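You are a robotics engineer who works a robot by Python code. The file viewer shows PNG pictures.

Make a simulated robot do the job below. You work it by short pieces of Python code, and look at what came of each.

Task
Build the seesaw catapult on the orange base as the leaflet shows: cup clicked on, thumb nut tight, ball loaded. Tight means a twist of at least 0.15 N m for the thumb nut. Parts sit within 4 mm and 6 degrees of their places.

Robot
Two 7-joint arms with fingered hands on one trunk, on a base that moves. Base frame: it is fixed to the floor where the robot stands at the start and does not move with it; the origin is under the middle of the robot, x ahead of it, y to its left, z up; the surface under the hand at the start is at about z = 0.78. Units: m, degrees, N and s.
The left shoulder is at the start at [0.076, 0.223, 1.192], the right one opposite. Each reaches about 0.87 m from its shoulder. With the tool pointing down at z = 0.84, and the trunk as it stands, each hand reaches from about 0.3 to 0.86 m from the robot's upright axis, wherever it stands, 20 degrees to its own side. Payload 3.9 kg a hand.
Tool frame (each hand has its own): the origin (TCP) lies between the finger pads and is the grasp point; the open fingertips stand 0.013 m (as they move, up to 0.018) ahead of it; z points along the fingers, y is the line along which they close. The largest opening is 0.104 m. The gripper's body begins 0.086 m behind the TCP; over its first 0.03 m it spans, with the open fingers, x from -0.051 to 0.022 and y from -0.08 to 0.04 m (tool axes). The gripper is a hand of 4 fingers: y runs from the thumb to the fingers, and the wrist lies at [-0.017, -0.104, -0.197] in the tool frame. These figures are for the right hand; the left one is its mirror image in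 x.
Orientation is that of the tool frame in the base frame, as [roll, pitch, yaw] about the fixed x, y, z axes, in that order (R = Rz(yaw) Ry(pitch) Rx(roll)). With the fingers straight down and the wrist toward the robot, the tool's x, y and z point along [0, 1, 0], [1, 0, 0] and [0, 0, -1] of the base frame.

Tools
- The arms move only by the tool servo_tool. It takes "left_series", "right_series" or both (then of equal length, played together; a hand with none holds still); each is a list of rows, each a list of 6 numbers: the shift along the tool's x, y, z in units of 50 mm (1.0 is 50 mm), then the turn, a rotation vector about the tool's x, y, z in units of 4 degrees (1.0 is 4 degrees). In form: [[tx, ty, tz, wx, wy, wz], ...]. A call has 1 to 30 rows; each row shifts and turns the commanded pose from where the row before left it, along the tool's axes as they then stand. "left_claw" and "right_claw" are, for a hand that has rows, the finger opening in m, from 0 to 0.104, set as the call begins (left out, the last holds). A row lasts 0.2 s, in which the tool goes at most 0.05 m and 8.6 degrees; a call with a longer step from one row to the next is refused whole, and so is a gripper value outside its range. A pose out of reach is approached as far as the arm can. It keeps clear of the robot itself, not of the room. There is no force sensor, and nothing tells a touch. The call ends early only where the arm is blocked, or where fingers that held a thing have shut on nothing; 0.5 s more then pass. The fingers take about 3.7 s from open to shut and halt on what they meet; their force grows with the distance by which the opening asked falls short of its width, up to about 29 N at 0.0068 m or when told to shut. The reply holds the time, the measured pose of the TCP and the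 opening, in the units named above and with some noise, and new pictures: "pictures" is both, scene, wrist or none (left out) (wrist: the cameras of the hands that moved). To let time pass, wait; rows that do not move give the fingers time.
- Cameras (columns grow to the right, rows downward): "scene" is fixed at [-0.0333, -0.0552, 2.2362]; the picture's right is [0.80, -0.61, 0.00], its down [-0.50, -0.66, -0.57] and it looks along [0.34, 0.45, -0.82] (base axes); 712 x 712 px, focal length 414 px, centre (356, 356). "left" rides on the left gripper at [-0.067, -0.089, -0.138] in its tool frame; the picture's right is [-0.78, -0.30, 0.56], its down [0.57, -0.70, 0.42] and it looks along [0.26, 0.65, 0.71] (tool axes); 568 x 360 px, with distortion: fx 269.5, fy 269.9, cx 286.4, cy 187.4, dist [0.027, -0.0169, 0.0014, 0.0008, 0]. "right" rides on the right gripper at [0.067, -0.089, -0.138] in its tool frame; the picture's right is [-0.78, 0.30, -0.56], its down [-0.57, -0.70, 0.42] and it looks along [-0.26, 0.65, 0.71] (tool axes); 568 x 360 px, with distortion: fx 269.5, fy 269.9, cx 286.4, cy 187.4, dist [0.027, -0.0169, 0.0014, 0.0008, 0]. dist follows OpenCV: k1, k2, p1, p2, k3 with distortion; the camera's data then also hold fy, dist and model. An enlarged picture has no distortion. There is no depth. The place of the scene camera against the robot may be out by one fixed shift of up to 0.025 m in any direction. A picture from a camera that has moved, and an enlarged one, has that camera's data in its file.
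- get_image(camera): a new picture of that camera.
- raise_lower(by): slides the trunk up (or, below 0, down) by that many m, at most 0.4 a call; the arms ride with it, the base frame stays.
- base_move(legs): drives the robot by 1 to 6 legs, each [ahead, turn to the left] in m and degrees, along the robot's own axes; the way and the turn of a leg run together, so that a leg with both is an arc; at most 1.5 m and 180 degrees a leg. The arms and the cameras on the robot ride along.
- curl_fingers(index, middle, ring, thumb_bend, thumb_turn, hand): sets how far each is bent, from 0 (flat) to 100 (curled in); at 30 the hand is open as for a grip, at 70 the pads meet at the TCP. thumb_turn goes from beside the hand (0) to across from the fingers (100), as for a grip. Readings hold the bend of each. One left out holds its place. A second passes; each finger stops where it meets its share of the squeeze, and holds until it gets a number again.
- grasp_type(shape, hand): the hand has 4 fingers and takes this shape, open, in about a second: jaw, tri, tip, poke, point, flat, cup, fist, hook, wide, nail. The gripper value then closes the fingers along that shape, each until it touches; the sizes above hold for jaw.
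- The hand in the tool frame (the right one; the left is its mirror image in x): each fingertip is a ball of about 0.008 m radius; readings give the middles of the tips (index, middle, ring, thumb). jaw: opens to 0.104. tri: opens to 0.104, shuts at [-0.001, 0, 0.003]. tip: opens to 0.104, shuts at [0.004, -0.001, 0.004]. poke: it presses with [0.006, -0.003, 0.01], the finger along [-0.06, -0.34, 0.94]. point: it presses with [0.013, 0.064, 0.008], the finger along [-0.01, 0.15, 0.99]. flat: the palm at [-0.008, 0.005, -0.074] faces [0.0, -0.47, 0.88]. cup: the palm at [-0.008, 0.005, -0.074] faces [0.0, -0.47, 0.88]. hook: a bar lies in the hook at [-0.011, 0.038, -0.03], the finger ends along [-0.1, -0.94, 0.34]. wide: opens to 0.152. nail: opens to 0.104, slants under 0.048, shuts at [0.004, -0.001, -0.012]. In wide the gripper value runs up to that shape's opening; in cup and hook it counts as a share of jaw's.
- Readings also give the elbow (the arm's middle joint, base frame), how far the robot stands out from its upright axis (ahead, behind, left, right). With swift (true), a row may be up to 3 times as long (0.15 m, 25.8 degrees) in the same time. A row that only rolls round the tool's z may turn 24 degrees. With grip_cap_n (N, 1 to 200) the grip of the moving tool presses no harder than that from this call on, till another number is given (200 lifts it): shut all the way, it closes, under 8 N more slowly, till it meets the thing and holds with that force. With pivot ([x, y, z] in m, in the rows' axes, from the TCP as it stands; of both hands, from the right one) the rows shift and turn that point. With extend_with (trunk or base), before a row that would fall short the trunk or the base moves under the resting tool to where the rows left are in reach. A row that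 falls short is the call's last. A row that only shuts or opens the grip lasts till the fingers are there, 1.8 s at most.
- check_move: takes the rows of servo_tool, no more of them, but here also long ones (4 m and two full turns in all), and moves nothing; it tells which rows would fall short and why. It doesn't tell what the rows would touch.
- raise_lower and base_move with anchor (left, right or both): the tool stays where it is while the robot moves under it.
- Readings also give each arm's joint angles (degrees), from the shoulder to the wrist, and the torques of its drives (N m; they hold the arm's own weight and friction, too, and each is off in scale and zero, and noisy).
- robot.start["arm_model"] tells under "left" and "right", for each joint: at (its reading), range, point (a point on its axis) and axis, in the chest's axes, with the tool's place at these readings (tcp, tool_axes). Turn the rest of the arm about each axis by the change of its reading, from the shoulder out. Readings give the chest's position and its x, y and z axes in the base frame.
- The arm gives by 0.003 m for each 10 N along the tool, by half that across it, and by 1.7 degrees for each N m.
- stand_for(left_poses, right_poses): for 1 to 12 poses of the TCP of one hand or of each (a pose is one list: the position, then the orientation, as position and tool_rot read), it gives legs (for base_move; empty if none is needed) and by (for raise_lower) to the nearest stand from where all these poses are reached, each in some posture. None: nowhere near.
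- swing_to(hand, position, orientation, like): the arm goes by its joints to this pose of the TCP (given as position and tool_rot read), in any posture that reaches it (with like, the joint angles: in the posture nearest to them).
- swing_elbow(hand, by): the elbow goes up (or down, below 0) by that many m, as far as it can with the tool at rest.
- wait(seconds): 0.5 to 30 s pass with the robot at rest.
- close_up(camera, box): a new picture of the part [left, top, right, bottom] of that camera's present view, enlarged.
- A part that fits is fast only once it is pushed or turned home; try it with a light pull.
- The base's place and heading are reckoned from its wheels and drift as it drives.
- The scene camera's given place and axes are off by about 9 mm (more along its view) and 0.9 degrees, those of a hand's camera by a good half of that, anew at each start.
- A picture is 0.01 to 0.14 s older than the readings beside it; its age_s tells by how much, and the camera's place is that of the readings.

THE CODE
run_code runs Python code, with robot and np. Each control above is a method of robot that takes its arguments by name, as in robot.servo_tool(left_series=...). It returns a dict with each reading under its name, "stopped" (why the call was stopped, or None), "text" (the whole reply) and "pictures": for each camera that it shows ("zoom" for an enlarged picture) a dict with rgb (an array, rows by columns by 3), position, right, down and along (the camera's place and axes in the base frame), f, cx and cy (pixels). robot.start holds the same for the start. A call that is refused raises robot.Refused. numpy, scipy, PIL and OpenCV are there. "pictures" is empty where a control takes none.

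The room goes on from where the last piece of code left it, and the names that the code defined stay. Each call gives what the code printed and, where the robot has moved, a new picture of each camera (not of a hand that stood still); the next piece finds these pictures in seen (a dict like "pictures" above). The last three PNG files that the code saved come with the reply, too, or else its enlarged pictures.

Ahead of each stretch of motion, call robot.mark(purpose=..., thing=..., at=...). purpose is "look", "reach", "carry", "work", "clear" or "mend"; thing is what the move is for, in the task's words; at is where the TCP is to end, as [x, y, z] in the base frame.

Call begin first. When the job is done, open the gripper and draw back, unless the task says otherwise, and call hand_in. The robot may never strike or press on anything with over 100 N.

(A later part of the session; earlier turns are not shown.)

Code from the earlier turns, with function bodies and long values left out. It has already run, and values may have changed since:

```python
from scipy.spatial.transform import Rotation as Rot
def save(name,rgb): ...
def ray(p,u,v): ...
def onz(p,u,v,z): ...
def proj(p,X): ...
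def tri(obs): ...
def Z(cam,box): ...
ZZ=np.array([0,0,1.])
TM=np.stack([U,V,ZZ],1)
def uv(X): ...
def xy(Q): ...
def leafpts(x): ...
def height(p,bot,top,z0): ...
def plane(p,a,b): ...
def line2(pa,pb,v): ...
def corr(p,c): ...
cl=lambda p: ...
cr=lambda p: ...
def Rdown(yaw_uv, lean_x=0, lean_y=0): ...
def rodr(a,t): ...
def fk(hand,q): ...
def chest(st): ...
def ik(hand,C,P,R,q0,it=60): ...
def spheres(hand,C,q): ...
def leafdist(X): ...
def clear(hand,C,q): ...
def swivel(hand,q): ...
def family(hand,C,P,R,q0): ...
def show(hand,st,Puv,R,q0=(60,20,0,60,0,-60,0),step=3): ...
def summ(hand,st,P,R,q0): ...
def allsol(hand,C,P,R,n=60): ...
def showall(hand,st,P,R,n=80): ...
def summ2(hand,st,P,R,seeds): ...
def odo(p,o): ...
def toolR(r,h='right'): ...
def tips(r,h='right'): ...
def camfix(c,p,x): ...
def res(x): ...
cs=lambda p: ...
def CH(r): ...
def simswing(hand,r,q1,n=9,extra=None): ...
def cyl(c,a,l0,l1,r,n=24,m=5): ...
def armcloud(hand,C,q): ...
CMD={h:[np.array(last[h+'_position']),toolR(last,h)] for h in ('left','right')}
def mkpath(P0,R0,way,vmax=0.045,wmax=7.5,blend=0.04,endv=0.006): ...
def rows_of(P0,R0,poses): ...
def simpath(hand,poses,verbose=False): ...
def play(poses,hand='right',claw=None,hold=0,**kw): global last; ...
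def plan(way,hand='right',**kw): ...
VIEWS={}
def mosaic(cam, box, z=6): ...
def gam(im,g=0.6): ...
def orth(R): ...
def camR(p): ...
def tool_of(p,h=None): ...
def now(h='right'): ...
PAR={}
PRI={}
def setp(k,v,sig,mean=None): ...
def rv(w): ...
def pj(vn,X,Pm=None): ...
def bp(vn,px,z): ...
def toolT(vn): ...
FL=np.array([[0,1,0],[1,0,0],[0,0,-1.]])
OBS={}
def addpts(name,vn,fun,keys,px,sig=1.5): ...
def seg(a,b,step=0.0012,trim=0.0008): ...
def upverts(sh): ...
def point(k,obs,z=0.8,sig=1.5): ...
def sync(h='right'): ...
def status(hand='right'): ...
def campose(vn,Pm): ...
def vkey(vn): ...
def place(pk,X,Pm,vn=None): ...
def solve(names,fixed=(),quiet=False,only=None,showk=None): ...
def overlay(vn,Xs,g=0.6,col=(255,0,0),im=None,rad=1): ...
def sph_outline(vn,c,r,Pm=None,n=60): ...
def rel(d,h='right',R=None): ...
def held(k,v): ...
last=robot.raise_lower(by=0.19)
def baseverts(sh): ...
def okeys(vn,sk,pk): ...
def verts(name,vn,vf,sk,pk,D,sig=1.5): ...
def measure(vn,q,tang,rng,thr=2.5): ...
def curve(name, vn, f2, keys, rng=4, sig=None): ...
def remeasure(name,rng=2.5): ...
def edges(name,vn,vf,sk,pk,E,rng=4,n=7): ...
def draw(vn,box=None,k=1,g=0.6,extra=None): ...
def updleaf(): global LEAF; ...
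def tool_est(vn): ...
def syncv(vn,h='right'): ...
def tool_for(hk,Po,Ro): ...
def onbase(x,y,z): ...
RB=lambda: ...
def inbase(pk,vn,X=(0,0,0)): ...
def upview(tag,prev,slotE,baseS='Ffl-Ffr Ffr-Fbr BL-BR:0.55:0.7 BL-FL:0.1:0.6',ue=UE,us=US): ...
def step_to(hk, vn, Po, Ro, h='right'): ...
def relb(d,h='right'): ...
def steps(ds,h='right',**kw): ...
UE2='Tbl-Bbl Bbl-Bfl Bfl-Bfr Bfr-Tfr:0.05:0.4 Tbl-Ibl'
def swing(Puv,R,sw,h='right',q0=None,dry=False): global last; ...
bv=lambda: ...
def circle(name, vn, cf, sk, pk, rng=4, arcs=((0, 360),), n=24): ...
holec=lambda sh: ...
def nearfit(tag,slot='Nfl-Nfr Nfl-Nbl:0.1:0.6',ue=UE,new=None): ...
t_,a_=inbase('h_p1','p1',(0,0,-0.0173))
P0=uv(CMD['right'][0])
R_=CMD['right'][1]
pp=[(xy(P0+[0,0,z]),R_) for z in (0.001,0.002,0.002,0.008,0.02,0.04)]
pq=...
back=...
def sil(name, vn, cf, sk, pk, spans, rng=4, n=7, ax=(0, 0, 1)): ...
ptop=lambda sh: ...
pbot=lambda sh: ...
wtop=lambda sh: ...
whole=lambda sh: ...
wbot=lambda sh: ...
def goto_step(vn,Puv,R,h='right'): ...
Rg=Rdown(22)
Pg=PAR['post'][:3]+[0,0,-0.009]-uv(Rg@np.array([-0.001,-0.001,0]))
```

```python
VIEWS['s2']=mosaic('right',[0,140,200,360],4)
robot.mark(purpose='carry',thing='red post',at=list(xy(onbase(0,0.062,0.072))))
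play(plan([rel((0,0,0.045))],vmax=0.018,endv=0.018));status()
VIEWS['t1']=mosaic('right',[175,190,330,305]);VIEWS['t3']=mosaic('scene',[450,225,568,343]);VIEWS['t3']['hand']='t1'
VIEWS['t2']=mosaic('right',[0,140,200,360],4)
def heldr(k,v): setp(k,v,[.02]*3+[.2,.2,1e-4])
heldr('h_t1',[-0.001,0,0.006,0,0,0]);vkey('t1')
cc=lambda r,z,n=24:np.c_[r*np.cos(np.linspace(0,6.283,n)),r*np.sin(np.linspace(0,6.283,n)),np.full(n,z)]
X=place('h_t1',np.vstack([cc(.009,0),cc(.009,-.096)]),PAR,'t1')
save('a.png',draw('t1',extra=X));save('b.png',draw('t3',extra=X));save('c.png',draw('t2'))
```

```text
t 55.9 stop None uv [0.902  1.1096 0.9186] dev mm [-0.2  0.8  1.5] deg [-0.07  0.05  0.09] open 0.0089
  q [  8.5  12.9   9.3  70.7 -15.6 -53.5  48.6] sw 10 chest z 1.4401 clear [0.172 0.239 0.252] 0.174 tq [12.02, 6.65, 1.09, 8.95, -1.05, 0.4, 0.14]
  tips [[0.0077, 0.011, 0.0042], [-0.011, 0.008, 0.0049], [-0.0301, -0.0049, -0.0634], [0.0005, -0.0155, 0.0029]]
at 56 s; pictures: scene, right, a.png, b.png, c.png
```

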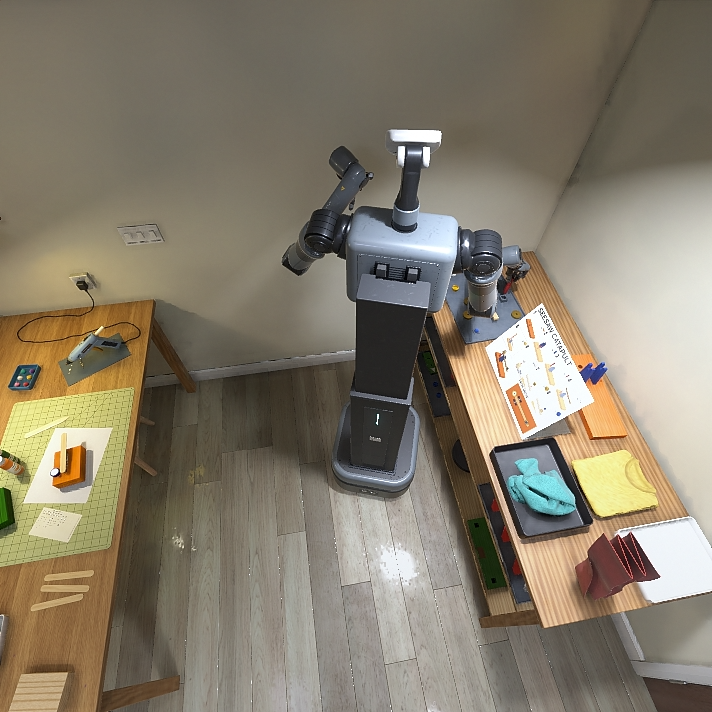

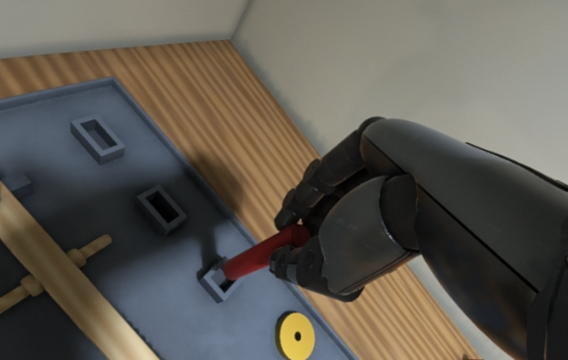

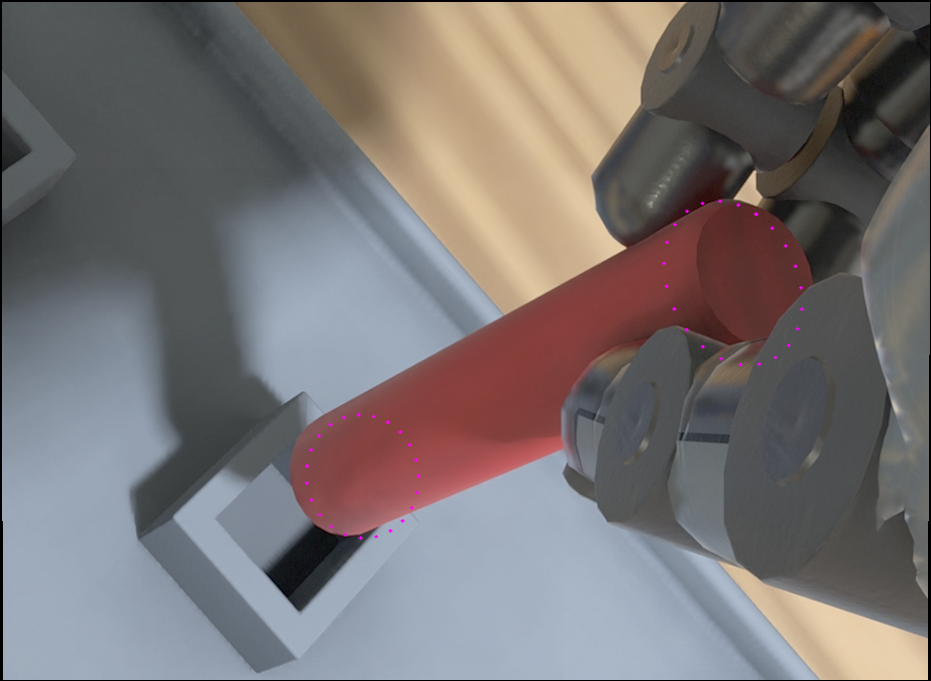

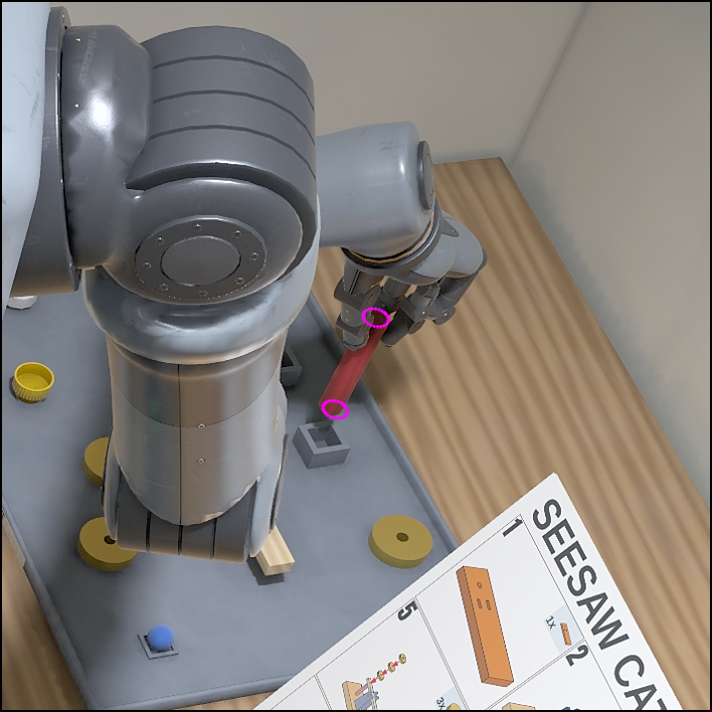

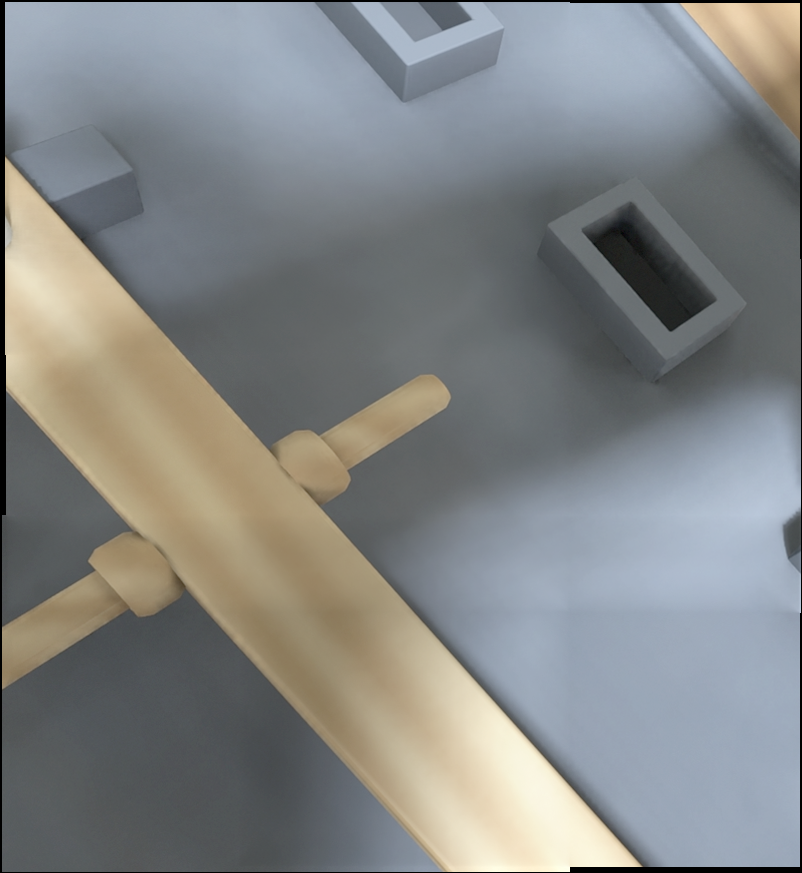

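```python
for n in ('pc_r1','pc_k1'): OBS.pop(n)
setp('s_post',[0.0089,0.097,0.0079],[0.0005,0.003,0.0005]);pface=lambda sh:((0,0,0),sh[2])
addpts('tmp','t1',lambda Pm:place('h_t1',[[0,0,0],[0,0,-0.097]],Pm,'t1'),['h_t1'],[(754,274),(347,473)]);PRI['h_t1'][1][2]=0.001;PRI['h_t1'][0][2]=0.0075;PRI['h_t1'][1][3:5]=0.03;solve(['tmp'],only=['h_t1']);OBS.pop('tmp');heldr('h_t1',PAR['h_t1'])
def postobs(a,b,rg,bottom=True,zs=-0.085):
    N=['pf_'+a,'ps_'+a];hk='h_'+a
    circle(N[0],a,pface,'s_post',hk,rg,arcs=((60,200),(-60,0)));sil(N[1],a,ptop,'s_post',hk,[(-1,zs,-0.02),(1,zs,-0.055)],rg)
    if bottom: N.append('pb_'+a);circle(N[-1],a,pbot,'s_post',hk,rg,arcs=((70,215),))
    if b: N.append('ps_'+b);sil(N[-1],b,ptop,'s_post',hk,[(1,zs,-0.04),(-1,zs,-0.05)],2.5)
    return N
for rg in (8,3):
    N=postobs('t1','t3',rg);solve(N,only=['h_t1','s_post',vkey('t1')],quiet=rg>3)
save('c.png',draw('t1'))
def tool_for_round(hk,Po,axis,Rref,Xo=(0,0,0)):
    # tool pose nearest to Rref that puts the held thing's point Xo at Po and its axis along axis (table frame)
    c=PAR[hk];Rh=TM.T@Rref@FL;a_=Rh@rv(c[3:6])[:,2];Rh=rv(np.cross(a_,axis)/max(np.linalg.norm(np.cross(a_,axis)),1e-9)*np.arccos(np.clip(a_@axis,-1,1)))@Rh
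    return Po-Rh@(c[:3]+rv(c[3:6])@np.array(Xo)),TM@Rh@FL
PB=lambda:(0,0,-PAR['s_post'][1])
tgt=tool_for_round('h_t1',onbase(0,0.062,0.012),ZZ,Rdown(20),PB())
pp=plan([((0.93,1.08,0.98),Rdown(22)),((1.03,0.90,1.02),Rdown(20)),(tgt[0]+[0,0.03,0.06],tgt[1]),(tgt[0]+[0,0,0.03],tgt[1]),tgt],blend=0.03);simpath('right',pp)
print(robot.check_move(right_series=rows_of(*CMD['right'],pp))['text'])
play(pp);status()
def shots(tag,prev,box=[150,190,345,360],box2=[20,90,420,360],z2=3,round_=True):
    a,b,c=tag+'1',tag+'3',tag+'2'
    VIEWS[a]=mosaic('right',box);VIEWS[b]=mosaic('scene',[540,300,658,418]);VIEWS[b]['hand']=a;VIEWS[c]=mosaic('right',box2,z2);vkey(a)
    if prev: (heldr if round_ else held)('h_'+a,PAR[prev])
shots('u','h_t1')
save('a.png',draw('u1',extra=bv()));save('b.png',draw('u3',[150,200,510,560],2.5))
```

```text
h_t1 [-0.     -0.0011  0.0077  0.0381  0.0229 -0.    ] +- [0.7 0.6 1.  3.9 4.4 0.1]
  med res {'tmp': 0.09}
  h_t1 [-0.     -0.0012  0.0079  0.0447  0.025   0.    ] +- [0.7 0.5 0.9 5.2 6.3 0.1]
  s_post [0.009  0.0964 0.008 ] +- [0.1 1.2 0.1]
  v_r55.9 [-0.0003  0.0002  0.      0.0002  0.0003  0.0001] +- [0.7 0.7 0.7 1.5 1.5 1.5]
  med res {'pf_t1': 0.15, 'ps_t1': 0.25, 'pb_t1': 0.27, 'ps_t3': 0.2}
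sim: n 15 min clear [0.046 0.077 0.259 0.05 ] err 0.0001 q [-19.  33.  37.  65.  37. -36.  -1.] sw 44
every row is in reach
right fingertips at the last pose, as now bent (base frame): [[1.279, 0.111, 0.905], [1.274, 0.092, 0.906], [1.257, 0.079, 0.974], [1.252, 0.107, 0.906]]
t 59.4 stop None uv [1.0648 0.694  0.9088] dev mm [-1.2  1.4 -0.5] deg [ 0.   -0.16 -0.24] open 0.0077
  q [-18.9  32.9  36.7  64.8  37.  -35.7  -0.8] sw 44 chest z 1.4402 clear [0.044 0.078 0.65 ] 0.047 tq [0.8, 13.3, 4.69, 6.21, -0.66, 0.83, 0.11]
  tips [[0.0077, 0.011, 0.0042], [-0.011, 0.008, 0.0049], [-0.0302, -0.0046, -0.064], [-0.0012, -0.0148, 0.002]]
at 59 s; pictures: scene, right, c.png, a.png, b.png
```

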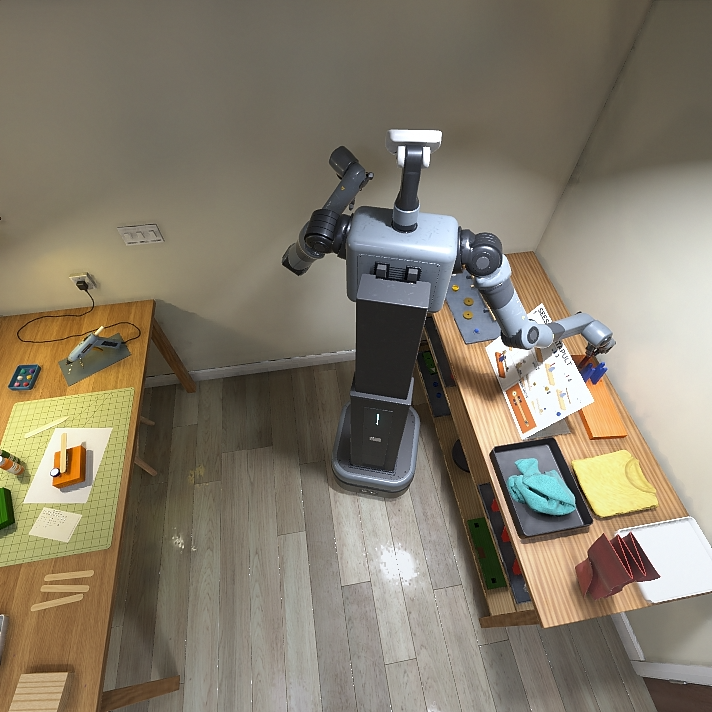

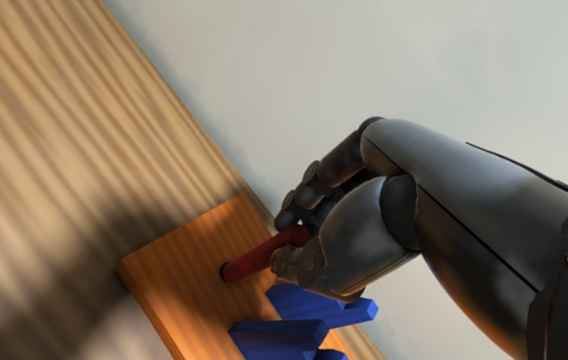

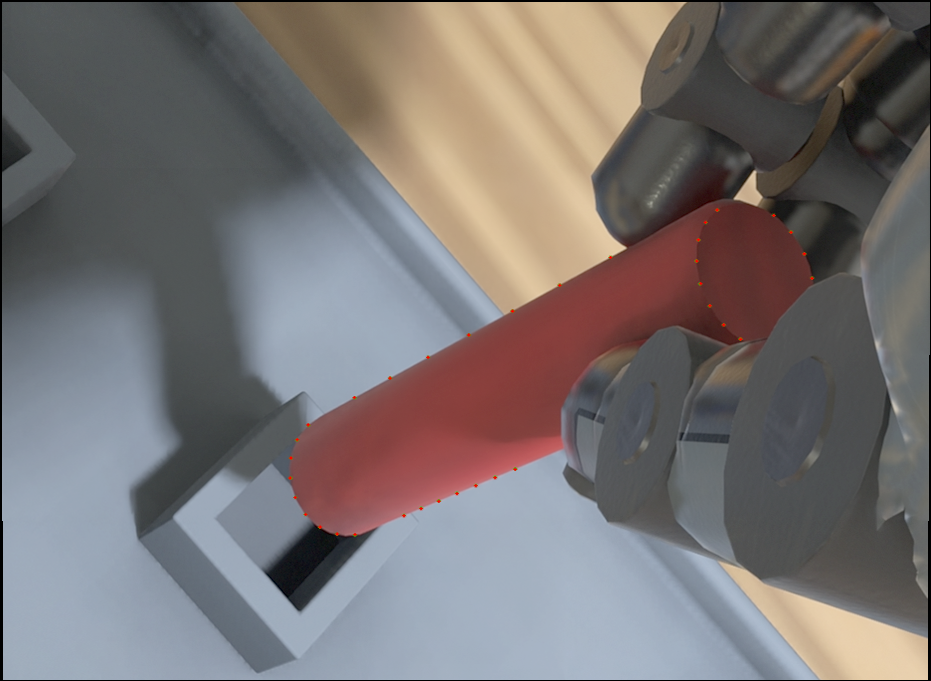

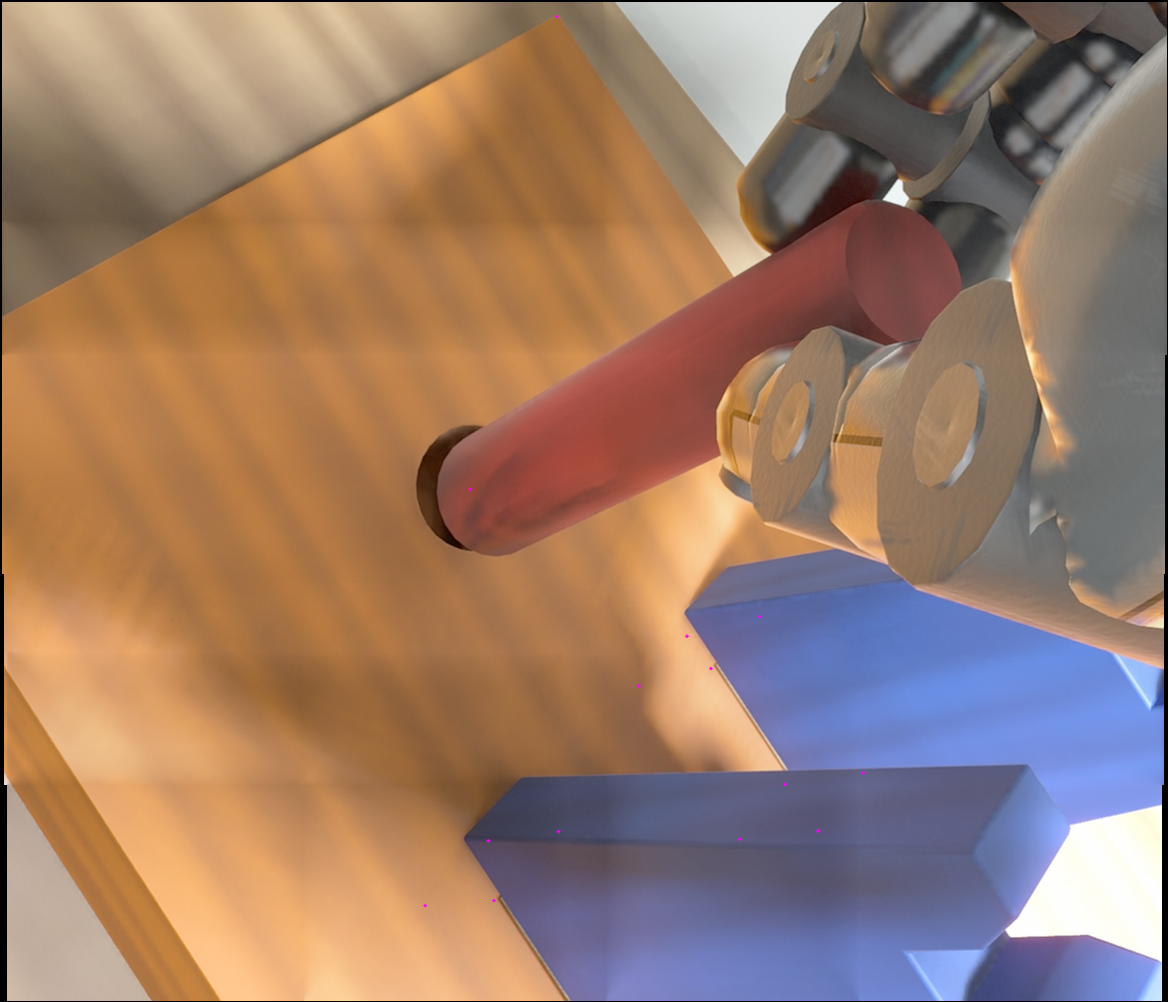

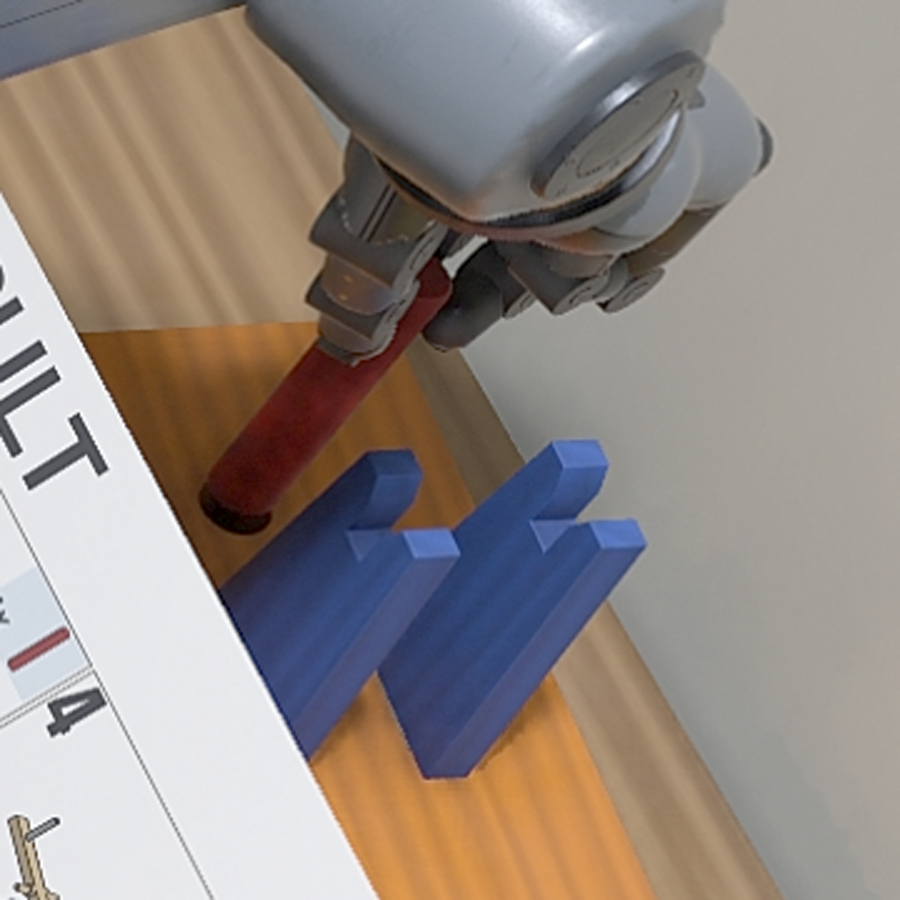

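```python
addpts('tmp','u1',lambda Pm:place('h_u1',[[0,0,0],[0,0,-0.0964]],Pm,'u1'),['h_u1'],[(904,275),(494,493)]);PRI['h_u1'][1][2]=0.0005;PRI['h_u1'][1][3:5]=0.03;solve(['tmp'],only=['h_u1'],quiet=True);OBS.pop('tmp');heldr('h_u1',PAR['h_u1'])
def postfit(tag,bottom=True,zs=-0.085,rgs=(12,6,3)):
    a,b,c=tag+'1',tag+'3',tag+'2'
    for rg in rgs:
        N=['be_'+a,'be_'+c];edges(N[0],a,baseverts,'s_base','base','FL-BL:0.3:0.95 BL-BR:0.02:0.17 FL-FR:0.22:0.36',rg);edges(N[1],c,baseverts,'s_base','base','FL-BL:0.03:0.3 FL-FR:0.02:0.2',min(rg,6))
        if rg<10 and bottom: N.append('bh_'+a);circle(N[-1],a,holec,'s_base','base',3,arcs=((100,220),))
        N+=postobs(a,b if rg<10 else None,min(rg,8),bottom,zs)
        solve(N,only=['h_'+a,vkey(a)],quiet=rg>3)
    print('post foot',inbase('h_'+a,a,PB()),'top',inbase('h_'+a,a)[0])
    save('a.png',draw(a,[300,100,1100,700]));save('b.png',draw(b,[180,260,420,460],3.5))
postfit('u')
for rg in (8,3):
    edges('uN_u1','u1',upverts,'s_up','upN','Bfl-Bbl Bbl-Tbl Bfl-Tfl Tbl-Ibl Bfl-Bfr:0.03:0.17 Nfl-Nfr:0.1:0.5',rg);edges('uF_u1','u1',upverts,'s_up','upF','Bfl-Bbl Bbl-Tbl:0.03:0.2 Bfl-Bfr:0.03:0.17',rg)
    edges('uF_r3','r3',upverts,'s_up','upF','Bfr-Bbr Bbr-Tbr Bfr-Tfr Tfl-Tbl Tbl-Ibl Bfl-Tfl:0.6:0.9',2.5);edges('uN_r3','r3',upverts,'s_up','upN','Bfl-Tfl:0.3:0.9 Tfl-Tbl Bfr-Tfr:0.3:0.9 Tfr-Tbr',2.5)
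    solve(list(OBS),showk=['s_post','base','upN','upF','right'],quiet=rg>3)
print('post foot',inbase('h_u1','u1',PB()),'top',inbase('h_u1','u1')[0]);print(inbase('upN',None,(0,0,0.08)),inbase('upF',None,(0,0,0.08)))
```

```text
h_u1 [-0.0001 -0.0012  0.0083  0.0324  0.055   0.    ] +- [0.2 0.2 0.3 1.5 1.9 0.1]
  v_r59.4 [-0.0003  0.0001 -0.0005  0.0001  0.     -0.0004] +- [0.3 0.3 0.4 1.3 1.2 1.2]
  med res {'be_u1': 0.22, 'be_u2': 0.39, 'bh_u1': 0.89, 'pf_u1': 0.17, 'ps_u1': 0.26, 'pb_u1': 0.2, 'ps_u3': 0.42}
post foot (array([-3.63, 60.75, 11.37]), array([-1.26,  1.51, 26.22])) top [ -1.65  63.37 107.72]
  base [ 1.0595  0.6301  0.8091  0.0001 -0.     -0.1058] +- [0.7 0.6 1.  0.9 0.9 1.3]
  right [-0.0016  0.0012 -0.0033  0.0015 -0.0034  0.015 ] +- [0.5 0.5 1.  1.3 1.5 1.1]
  s_post [0.0089 0.0964 0.0079] +- [0.  0.8 0.1]
  upF [ 1.0833  0.6281  0.8092  0.0037 -0.0014 -0.1121] +- [0.7 0.6 1.  3.4 3.1 5.4]
  upN [ 1.0358  0.6329  0.8089  0.0007  0.0003 -0.1044] +- [0.6 0.6 1.  2.1 2.6 5.4]
  med res {'k_0': 3.79, 'k_1': 4.2, 'k_2': 2.37, 'k_3': 2.43, 'p_w3_d2': 3.68, 'pf_u1': 0.18, 'ps_u1': 0.15, 'pb_u1': 0.17, 'ps_u3': 0.36, 'uN_u1': 0.23, 'uF_u1': 0.2, 'uF_r3': 0.11, 'uN_r3': 0.13}
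post foot (array([-3.77, 60.75, 11.44]), array([-1.24,  1.46, 26.2 ])) top [ -1.88  63.32 107.75]
(array([-23.85,   0.16,  79.76]), array([0.04, 0.02, 0.08])) (array([23.77,  0.21, 80.05]), array([ 0.21, -0.07, -0.36]))
at 59 s; pictures: a.png, b.png
```

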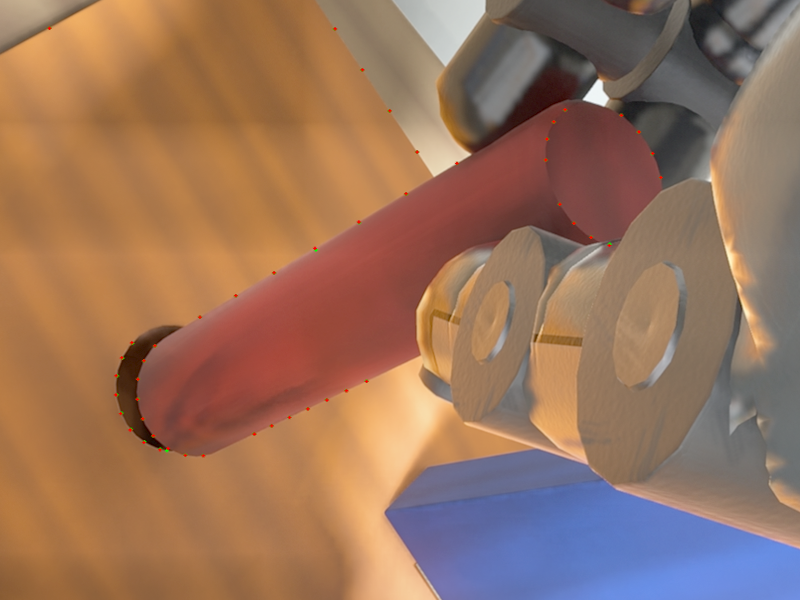

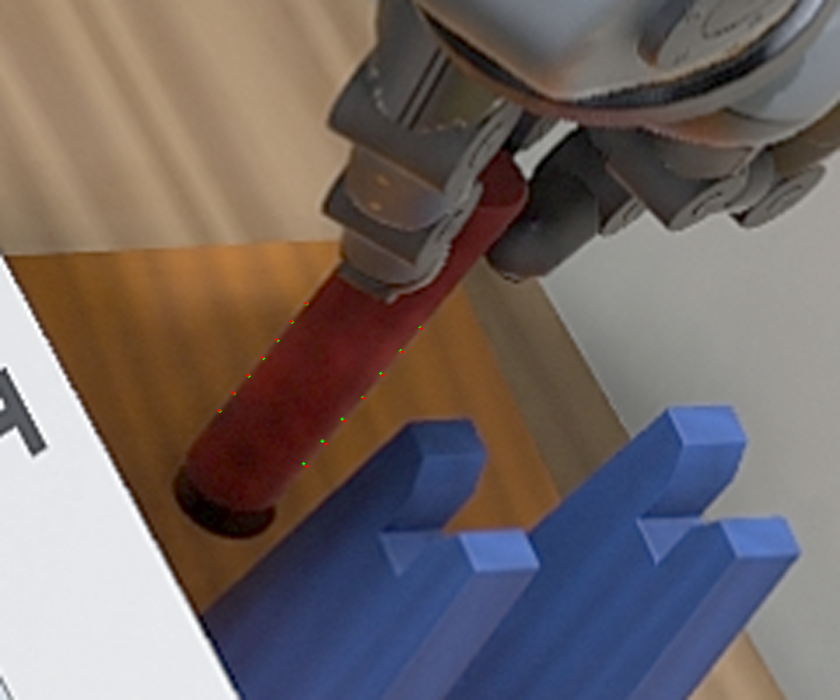

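```python
def step_round(hk,vn,Po,axis,Xo=(0,0,0),h='right'):
    t,R=tool_est(vn);tt,Rt=tool_for_round(hk,Po,axis,TM@R,Xo);d=tt-t;dR=Rt@(TM@R).T
    print('step mm',np.round(1000*d,2),'deg',np.round(np.degrees(Rot.from_matrix(dR).as_rotvec())@TM,2))
    return uv(CMD[h][0])+d,dR@CMD[h][1]
play(plan([step_round('h_u1','u1',onbase(0,0.062,0.0045),ZZ,PB())]));status()
shots('v','h_u1');postfit('v')
```

```text
step mm [ 1.92 -1.3  -6.86] deg [ 1.4  -1.28  0.  ]
t 60.1 stop None uv [1.0669 0.6916 0.9005] dev mm [-1.   0.3 -2. ] deg [ 0.04  0.11 -0.08] open 0.0087
  q [-18.7  33.   36.8  62.9  40.1 -32.7  -3.4] sw 45 chest z 1.4402 clear [0.039 0.077 0.656] 0.042 tq [0.44, 13.89, 4.68, 6.89, -0.7, 0.8, 0.14]
  tips [[0.0077, 0.011, 0.0042], [-0.0113, 0.0085, 0.0037], [-0.0302, -0.0046, -0.064], [-0.0003, -0.0164, 0.002]]
  h_v1 [-0.0007 -0.0009  0.009   0.0466  0.0414  0.    ] +- [0.2 0.2 0.3 1.5 1.8 0.1]
  v_r60.1 [-0.0003  0.      0.0011 -0.0001 -0.0012  0.0006] +- [0.3 0.3 0.3 1.3 1.2 1.1]
  med res {'be_v1': 0.46, 'be_v2': 0.4, 'bh_v1': 0.12, 'pf_v1': 0.17, 'ps_v1': 0.09, 'pb_v1': 0.13, 'ps_v3': 0.31}
post foot (array([ 0.24, 63.02,  5.28]), array([ 1.21, -0.5 , 26.17])) top [ -0.12  60.86 101.62]
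at 60 s; pictures: scene, right, a.png, b.png
```

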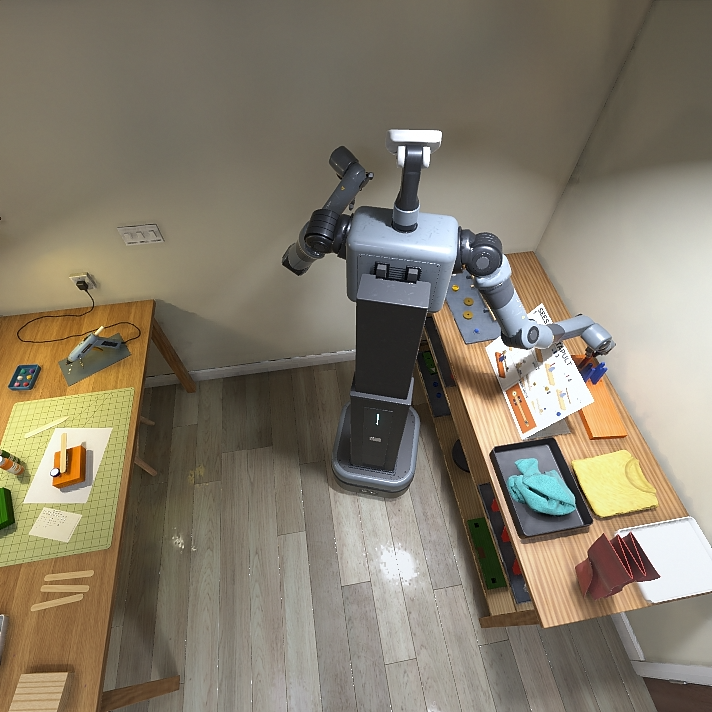

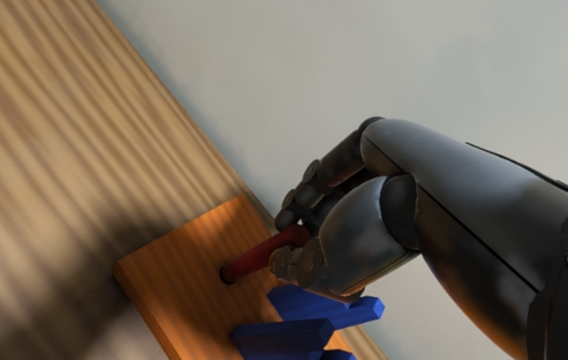

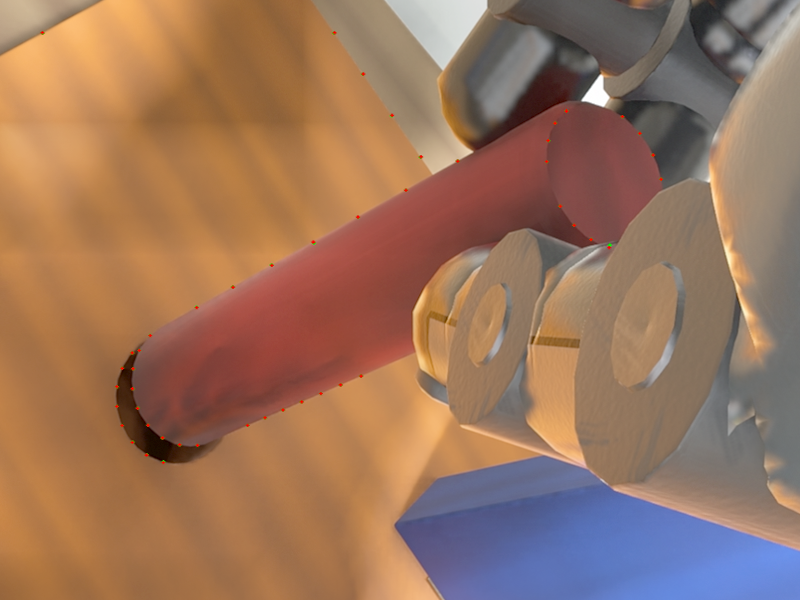

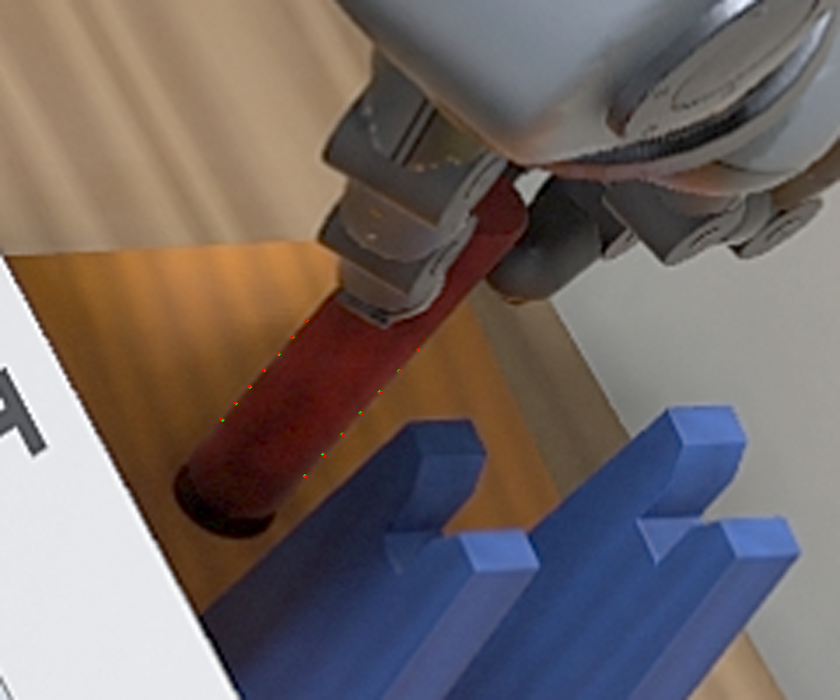

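```python
steps([(-0.2,-0.9,-z) for z in (2,4.5,7,9.5)]);status()
shots('w','h_v1');postfit('w',bottom=False,zs=-0.08)
t_,a_=inbase('h_w1','w1',PB());tp=inbase('h_w1','w1')[0]
if t_[2]<-2 and abs(t_[0])<1 and abs(t_[1]-62)<1:
    robot.mark(purpose='work',thing='red post',at=list(xy(relb((0,0,-16))[0])))
    dz=tp[2]-77.5+2
    steps([(-tp[0]*min(1,2*k),(62-tp[1])*min(1,2*k),-dz*k) for k in np.linspace(0,1,8)[1:]]);status()
    shots('x','h_w1');postfit('x',bottom=False,zs=-0.07)
```

```text
t 61.3 stop None uv [1.0665 0.6895 0.8924] dev mm [-1.1 -0.8 -0.5] deg [ 0.09 -0.01 -0.08] open 0.0087
  q [-17.7  33.4  36.1  60.2  41.4 -31.1  -4.9] sw 45 chest z 1.4402 clear [0.033 0.077 0.657] 0.035 tq [1.44, 14.42, 4.5, 6.61, -0.75, 0.69, 0.21]
  tips [[0.0077, 0.011, 0.0042], [-0.0113, 0.0085, 0.0037], [-0.0302, -0.0046, -0.064], [-0.0003, -0.0164, 0.002]]
  h_w1 [-0.0004 -0.0011  0.0087  0.0486  0.0436  0.    ] +- [0.3 0.2 0.4 3.6 5.  0.1]
  v_r61.3 [ 0.0002  0.0006 -0.0003  0.0007  0.0001  0.001 ] +- [0.3 0.3 0.4 1.3 1.3 1.2]
  med res {'be_w1': 0.23, 'be_w2': 0.28, 'pf_w1': 0.15, 'ps_w1': 0.14, 'ps_w3': 0.27}
post foot (array([ 0.35, 61.54, -4.76]), array([ 1.22, -0.27, 26.19])) top [ 0.38 59.46 91.58]
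t 63.2 stop None uv [1.0676 0.6946 0.8777] dev mm [0.1 1.6 0.8] deg [-0.18 -0.07 -0.15] open 0.0093
  q [-15.3  34.2  34.9  55.4  42.9 -28.6  -7.1] sw 44 chest z 1.4413 clear [0.025 0.076 0.652] 0.028 tq [1.15, 12.39, 2.84, 5.16, -0.59, 0.37, 0.15]
  tips [[0.0077, 0.011, 0.0042], [-0.011, 0.0073, 0.0038], [-0.0302, -0.0046, -0.064], [-0.0006, -0.0145, 0.0025]]
  h_x1 [-0.0004 -0.0008  0.0094  0.0296  0.0623  0.    ] +- [0.3 0.2 0.4 3.8 5.5 0.1]
  v_r63.2 [ 0.0002 -0.001   0.0001 -0.0009 -0.0004 -0.0002] +- [0.2 0.3 0.4 1.4 1.3 1.2]
  med res {'be_x1': 0.27, 'be_x2': 0.27, 'pf_x1': 0.18, 'ps_x1': 0.13, 'ps_x3': 0.31}
post foot (array([  0.73,  62.49, -18.31]), array([-0.19,  0.24, 26.15])) top [ 1.04 62.89 78.05]
at 63 s; pictures: scene, right, a.png, b.png
```

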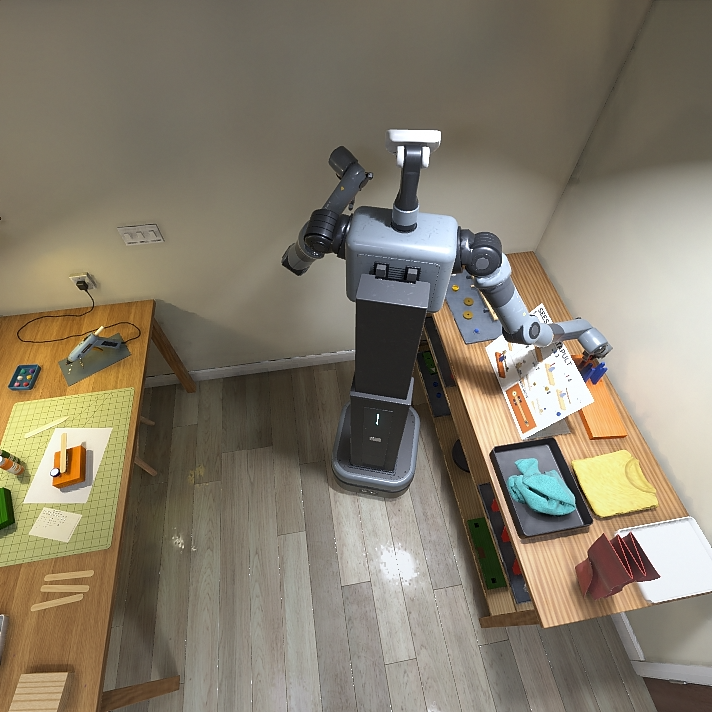

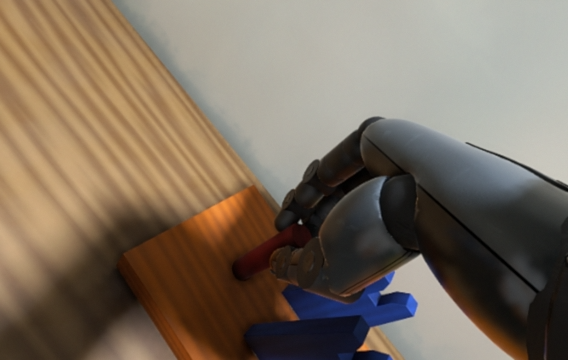

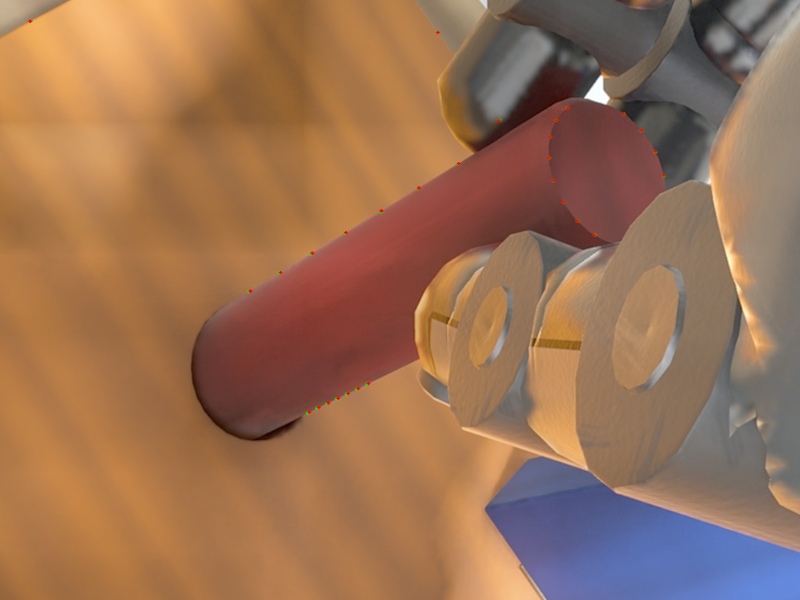

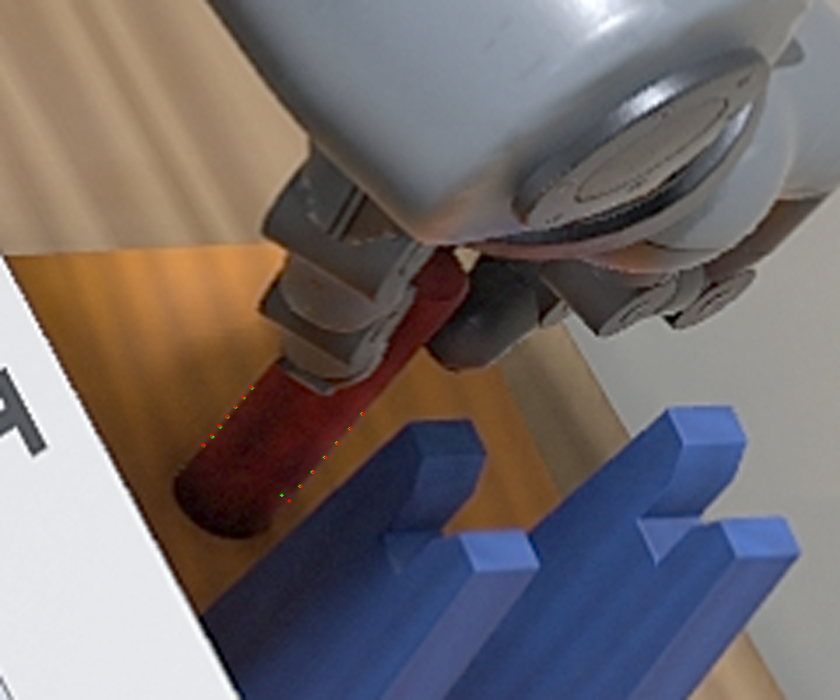

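```python
def beamverts(sh):
    hw,hh,yl,yr,ys,zs,yp,zp,ax,rs=sh;D=dict(S=(0,ys,zs),S0=(0,ys,hh),P=(0,-yp,zp),Af=(-ax,0,0),Ab=(ax,0,0))
    for f_,x in (('f',-hw),('b',hw)):
        for s_,y in (('l',yl),('r',-yr)): D['T'+f_+s_]=(x,y,hh);D['B'+f_+s_]=(x,y,-hh)
    return D
setp('s_beam',[.01,.006,.088,.21,.062,.048,.178,.013,.038,.003],[.0005,.0005,.002,.003,.002,.003,.003,.003,.002,.001]);setp('beam0',[0.806,1.19,0.809,0,0,0.055],[.02,.02,.02,.002,.002,.1])
verts('bm_K2','K2',beamverts,'s_beam','beam0',dict(S=(513,90),Tfl=(425,133),Tbl=(480,126),Af=(440,345),Ab=(659,310)),2)
verts('bm_K3','K3',beamverts,'s_beam','beam0',dict(Tfr=(523,337),Tbr=(582,328),Bfr=(513,361),P=(517,240)),2)
verts('bm_M2','M2',beamverts,'s_beam','beam0',dict(S=(341,51),Tfl=(292,30),Tbl=(319,31),Af=(247,166)))
verts('bm_t2','t2',beamverts,'s_beam','beam0',dict(Ab=(441,386)),3)
verts('bm_r2','r2',beamverts,'s_beam','beam0',dict(Ab=(268,99)),3)
solve([n for n in OBS if n.startswith('bm_')],only=['beam0','s_beam'])
for rg in (8,3):
    edges('bme_t2','t2',beamverts,'s_beam','beam0','Tbl-Tbr:0.12:0.25 Tbl-Tbr:0.35:0.5 Tfl-Tfr:0.18:0.25 Tfl-Tfr:0.35:0.45',rg)
    edges('bme_K3','K3',beamverts,'s_beam','beam0','Tbl-Tbr:0.65:0.97 Bfl-Bfr:0.65:0.97',3)
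    solve([n for n in OBS if n.startswith('bm')],only=['beam0','s_beam'],quiet=rg>3)
BV=lambda k='beam0',vn=None:place(k,np.array(list(beamverts(PAR['s_beam']).values())),PAR,vn)
save('a.png',draw('l2',extra=BV()));save('b.png',draw('t2',extra=BV()))
C=CH(last)
def beam_tool(th,lean,yg=-0.05,dz=0):
    Rb=RB()@rodr(np.array([1.,0,0]),np.radians(th));return onbase(0,0,0.084+dz)+Rb@np.array([0.002,yg,0.003]),TM@Rb@rodr(np.array([1.,0,0]),np.radians(lean))@rodr(ZZ,0.02)@FL
for lean in (0,-5,-10):
    for th in (0,21.8):
        P,R=beam_tool(th,lean);F=[q for q in family('right',C,xy(P),R,last['right_joint angles']) if q[5]<0 and 0<swivel('right',q)<80]
        print(lean,th,' '.join('%d:%.0f'%(swivel('right',q),1000*leafdist(armcloud('right',C,q)).min()) for q in F),np.round(F[0]) if F else None)
    print('pick',ik('right',C,xy(place('beam0',[0.002,-0.05,0.003],PAR)[0]),Rdown(3,0,lean),(15,13,8,50,-18,-45,70)))
```

```text
beam0 [ 0.8071  1.1928  0.8091  0.     -0.      0.0491] +- [0.5 0.5 0.9 2.  2.  2.2]
  s_beam [0.0098 0.0057 0.0876 0.2095 0.0617 0.0478 0.1773 0.0122 0.0381 0.003 ] +- [0.3 0.3 0.6 0.7 0.8 1.  1.  1.1 0.4 1. ]
  med res {'bm_K2': 0.72, 'bm_K3': 0.29, 'bm_M2': 0.17, 'bm_t2': 1.19, 'bm_r2': 1.16}
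  beam0 [0.8071 1.1929 0.8089 0.001  0.0001 0.0481] +- [0.1 0.4 0.3 1.7 2.  1. ]
  s_beam [0.0102 0.005  0.0879 0.2094 0.0617 0.0479 0.1775 0.0127 0.0381 0.003 ] +- [0.  0.1 0.6 0.6 0.8 0.9 0.9 1.  0.3 1. ]
  med res {'bm_K2': 1.08, 'bm_K3': 0.83, 'bm_M2': 0.3, 'bm_t2': 1.19, 'bm_r2': 1.15, 'bme_t2': 0.18, 'bme_K3': 0.1}
0 0 7:44 17:40 27:36 37:32 47:29 57:22 67:16 76:10 [ -5.  26.  71.  54.  15. -41.  -3.]
0 21.8 0:21 6:21 16:21 22:21 33:22 38:22 48:22 54:22 64:22 70:22 [ -9.  40.  74.  30.  60. -40. -30.]
pick (array([ 19.0178,   4.8972,   2.0704,  39.1009, -39.4552, -50.6016,
        93.4405]), np.float64(9.700978709658582e-05))
-5 0 5:38 14:34 24:30 34:26 44:23 54:18 64:13 73:7 [ -4.  25.  70.  54.   6. -40.   1.]
-5 21.8 9:25 21:26 34:27 46:28 59:29 72:30 [ -9.  35.  72.  39.  50. -39. -21.]
pick (array([ 23.3507,   5.2266,   0.9997,  33.0167, -38.9554, -53.7919,
        92.7076]), np.float64(1.6979198815446888e-05))
-10 0 2:32 12:28 22:24 31:20 41:17 51:14 61:10 71:5 [ -2.  24.  71.  54.  -3. -40.   4.]
-10 21.8 8:29 20:31 31:33 42:35 54:34 66:31 77:30 [ -8.  32.  71.  44.  39. -38. -15.]
pick (array([ 29.0286,   5.5619,  -0.38  ,  24.1343, -38.3228, -55.7708,
        93.0044]), np.float64(0.0001303129570843575))
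at 63 s; pictures: a.png, b.png
```

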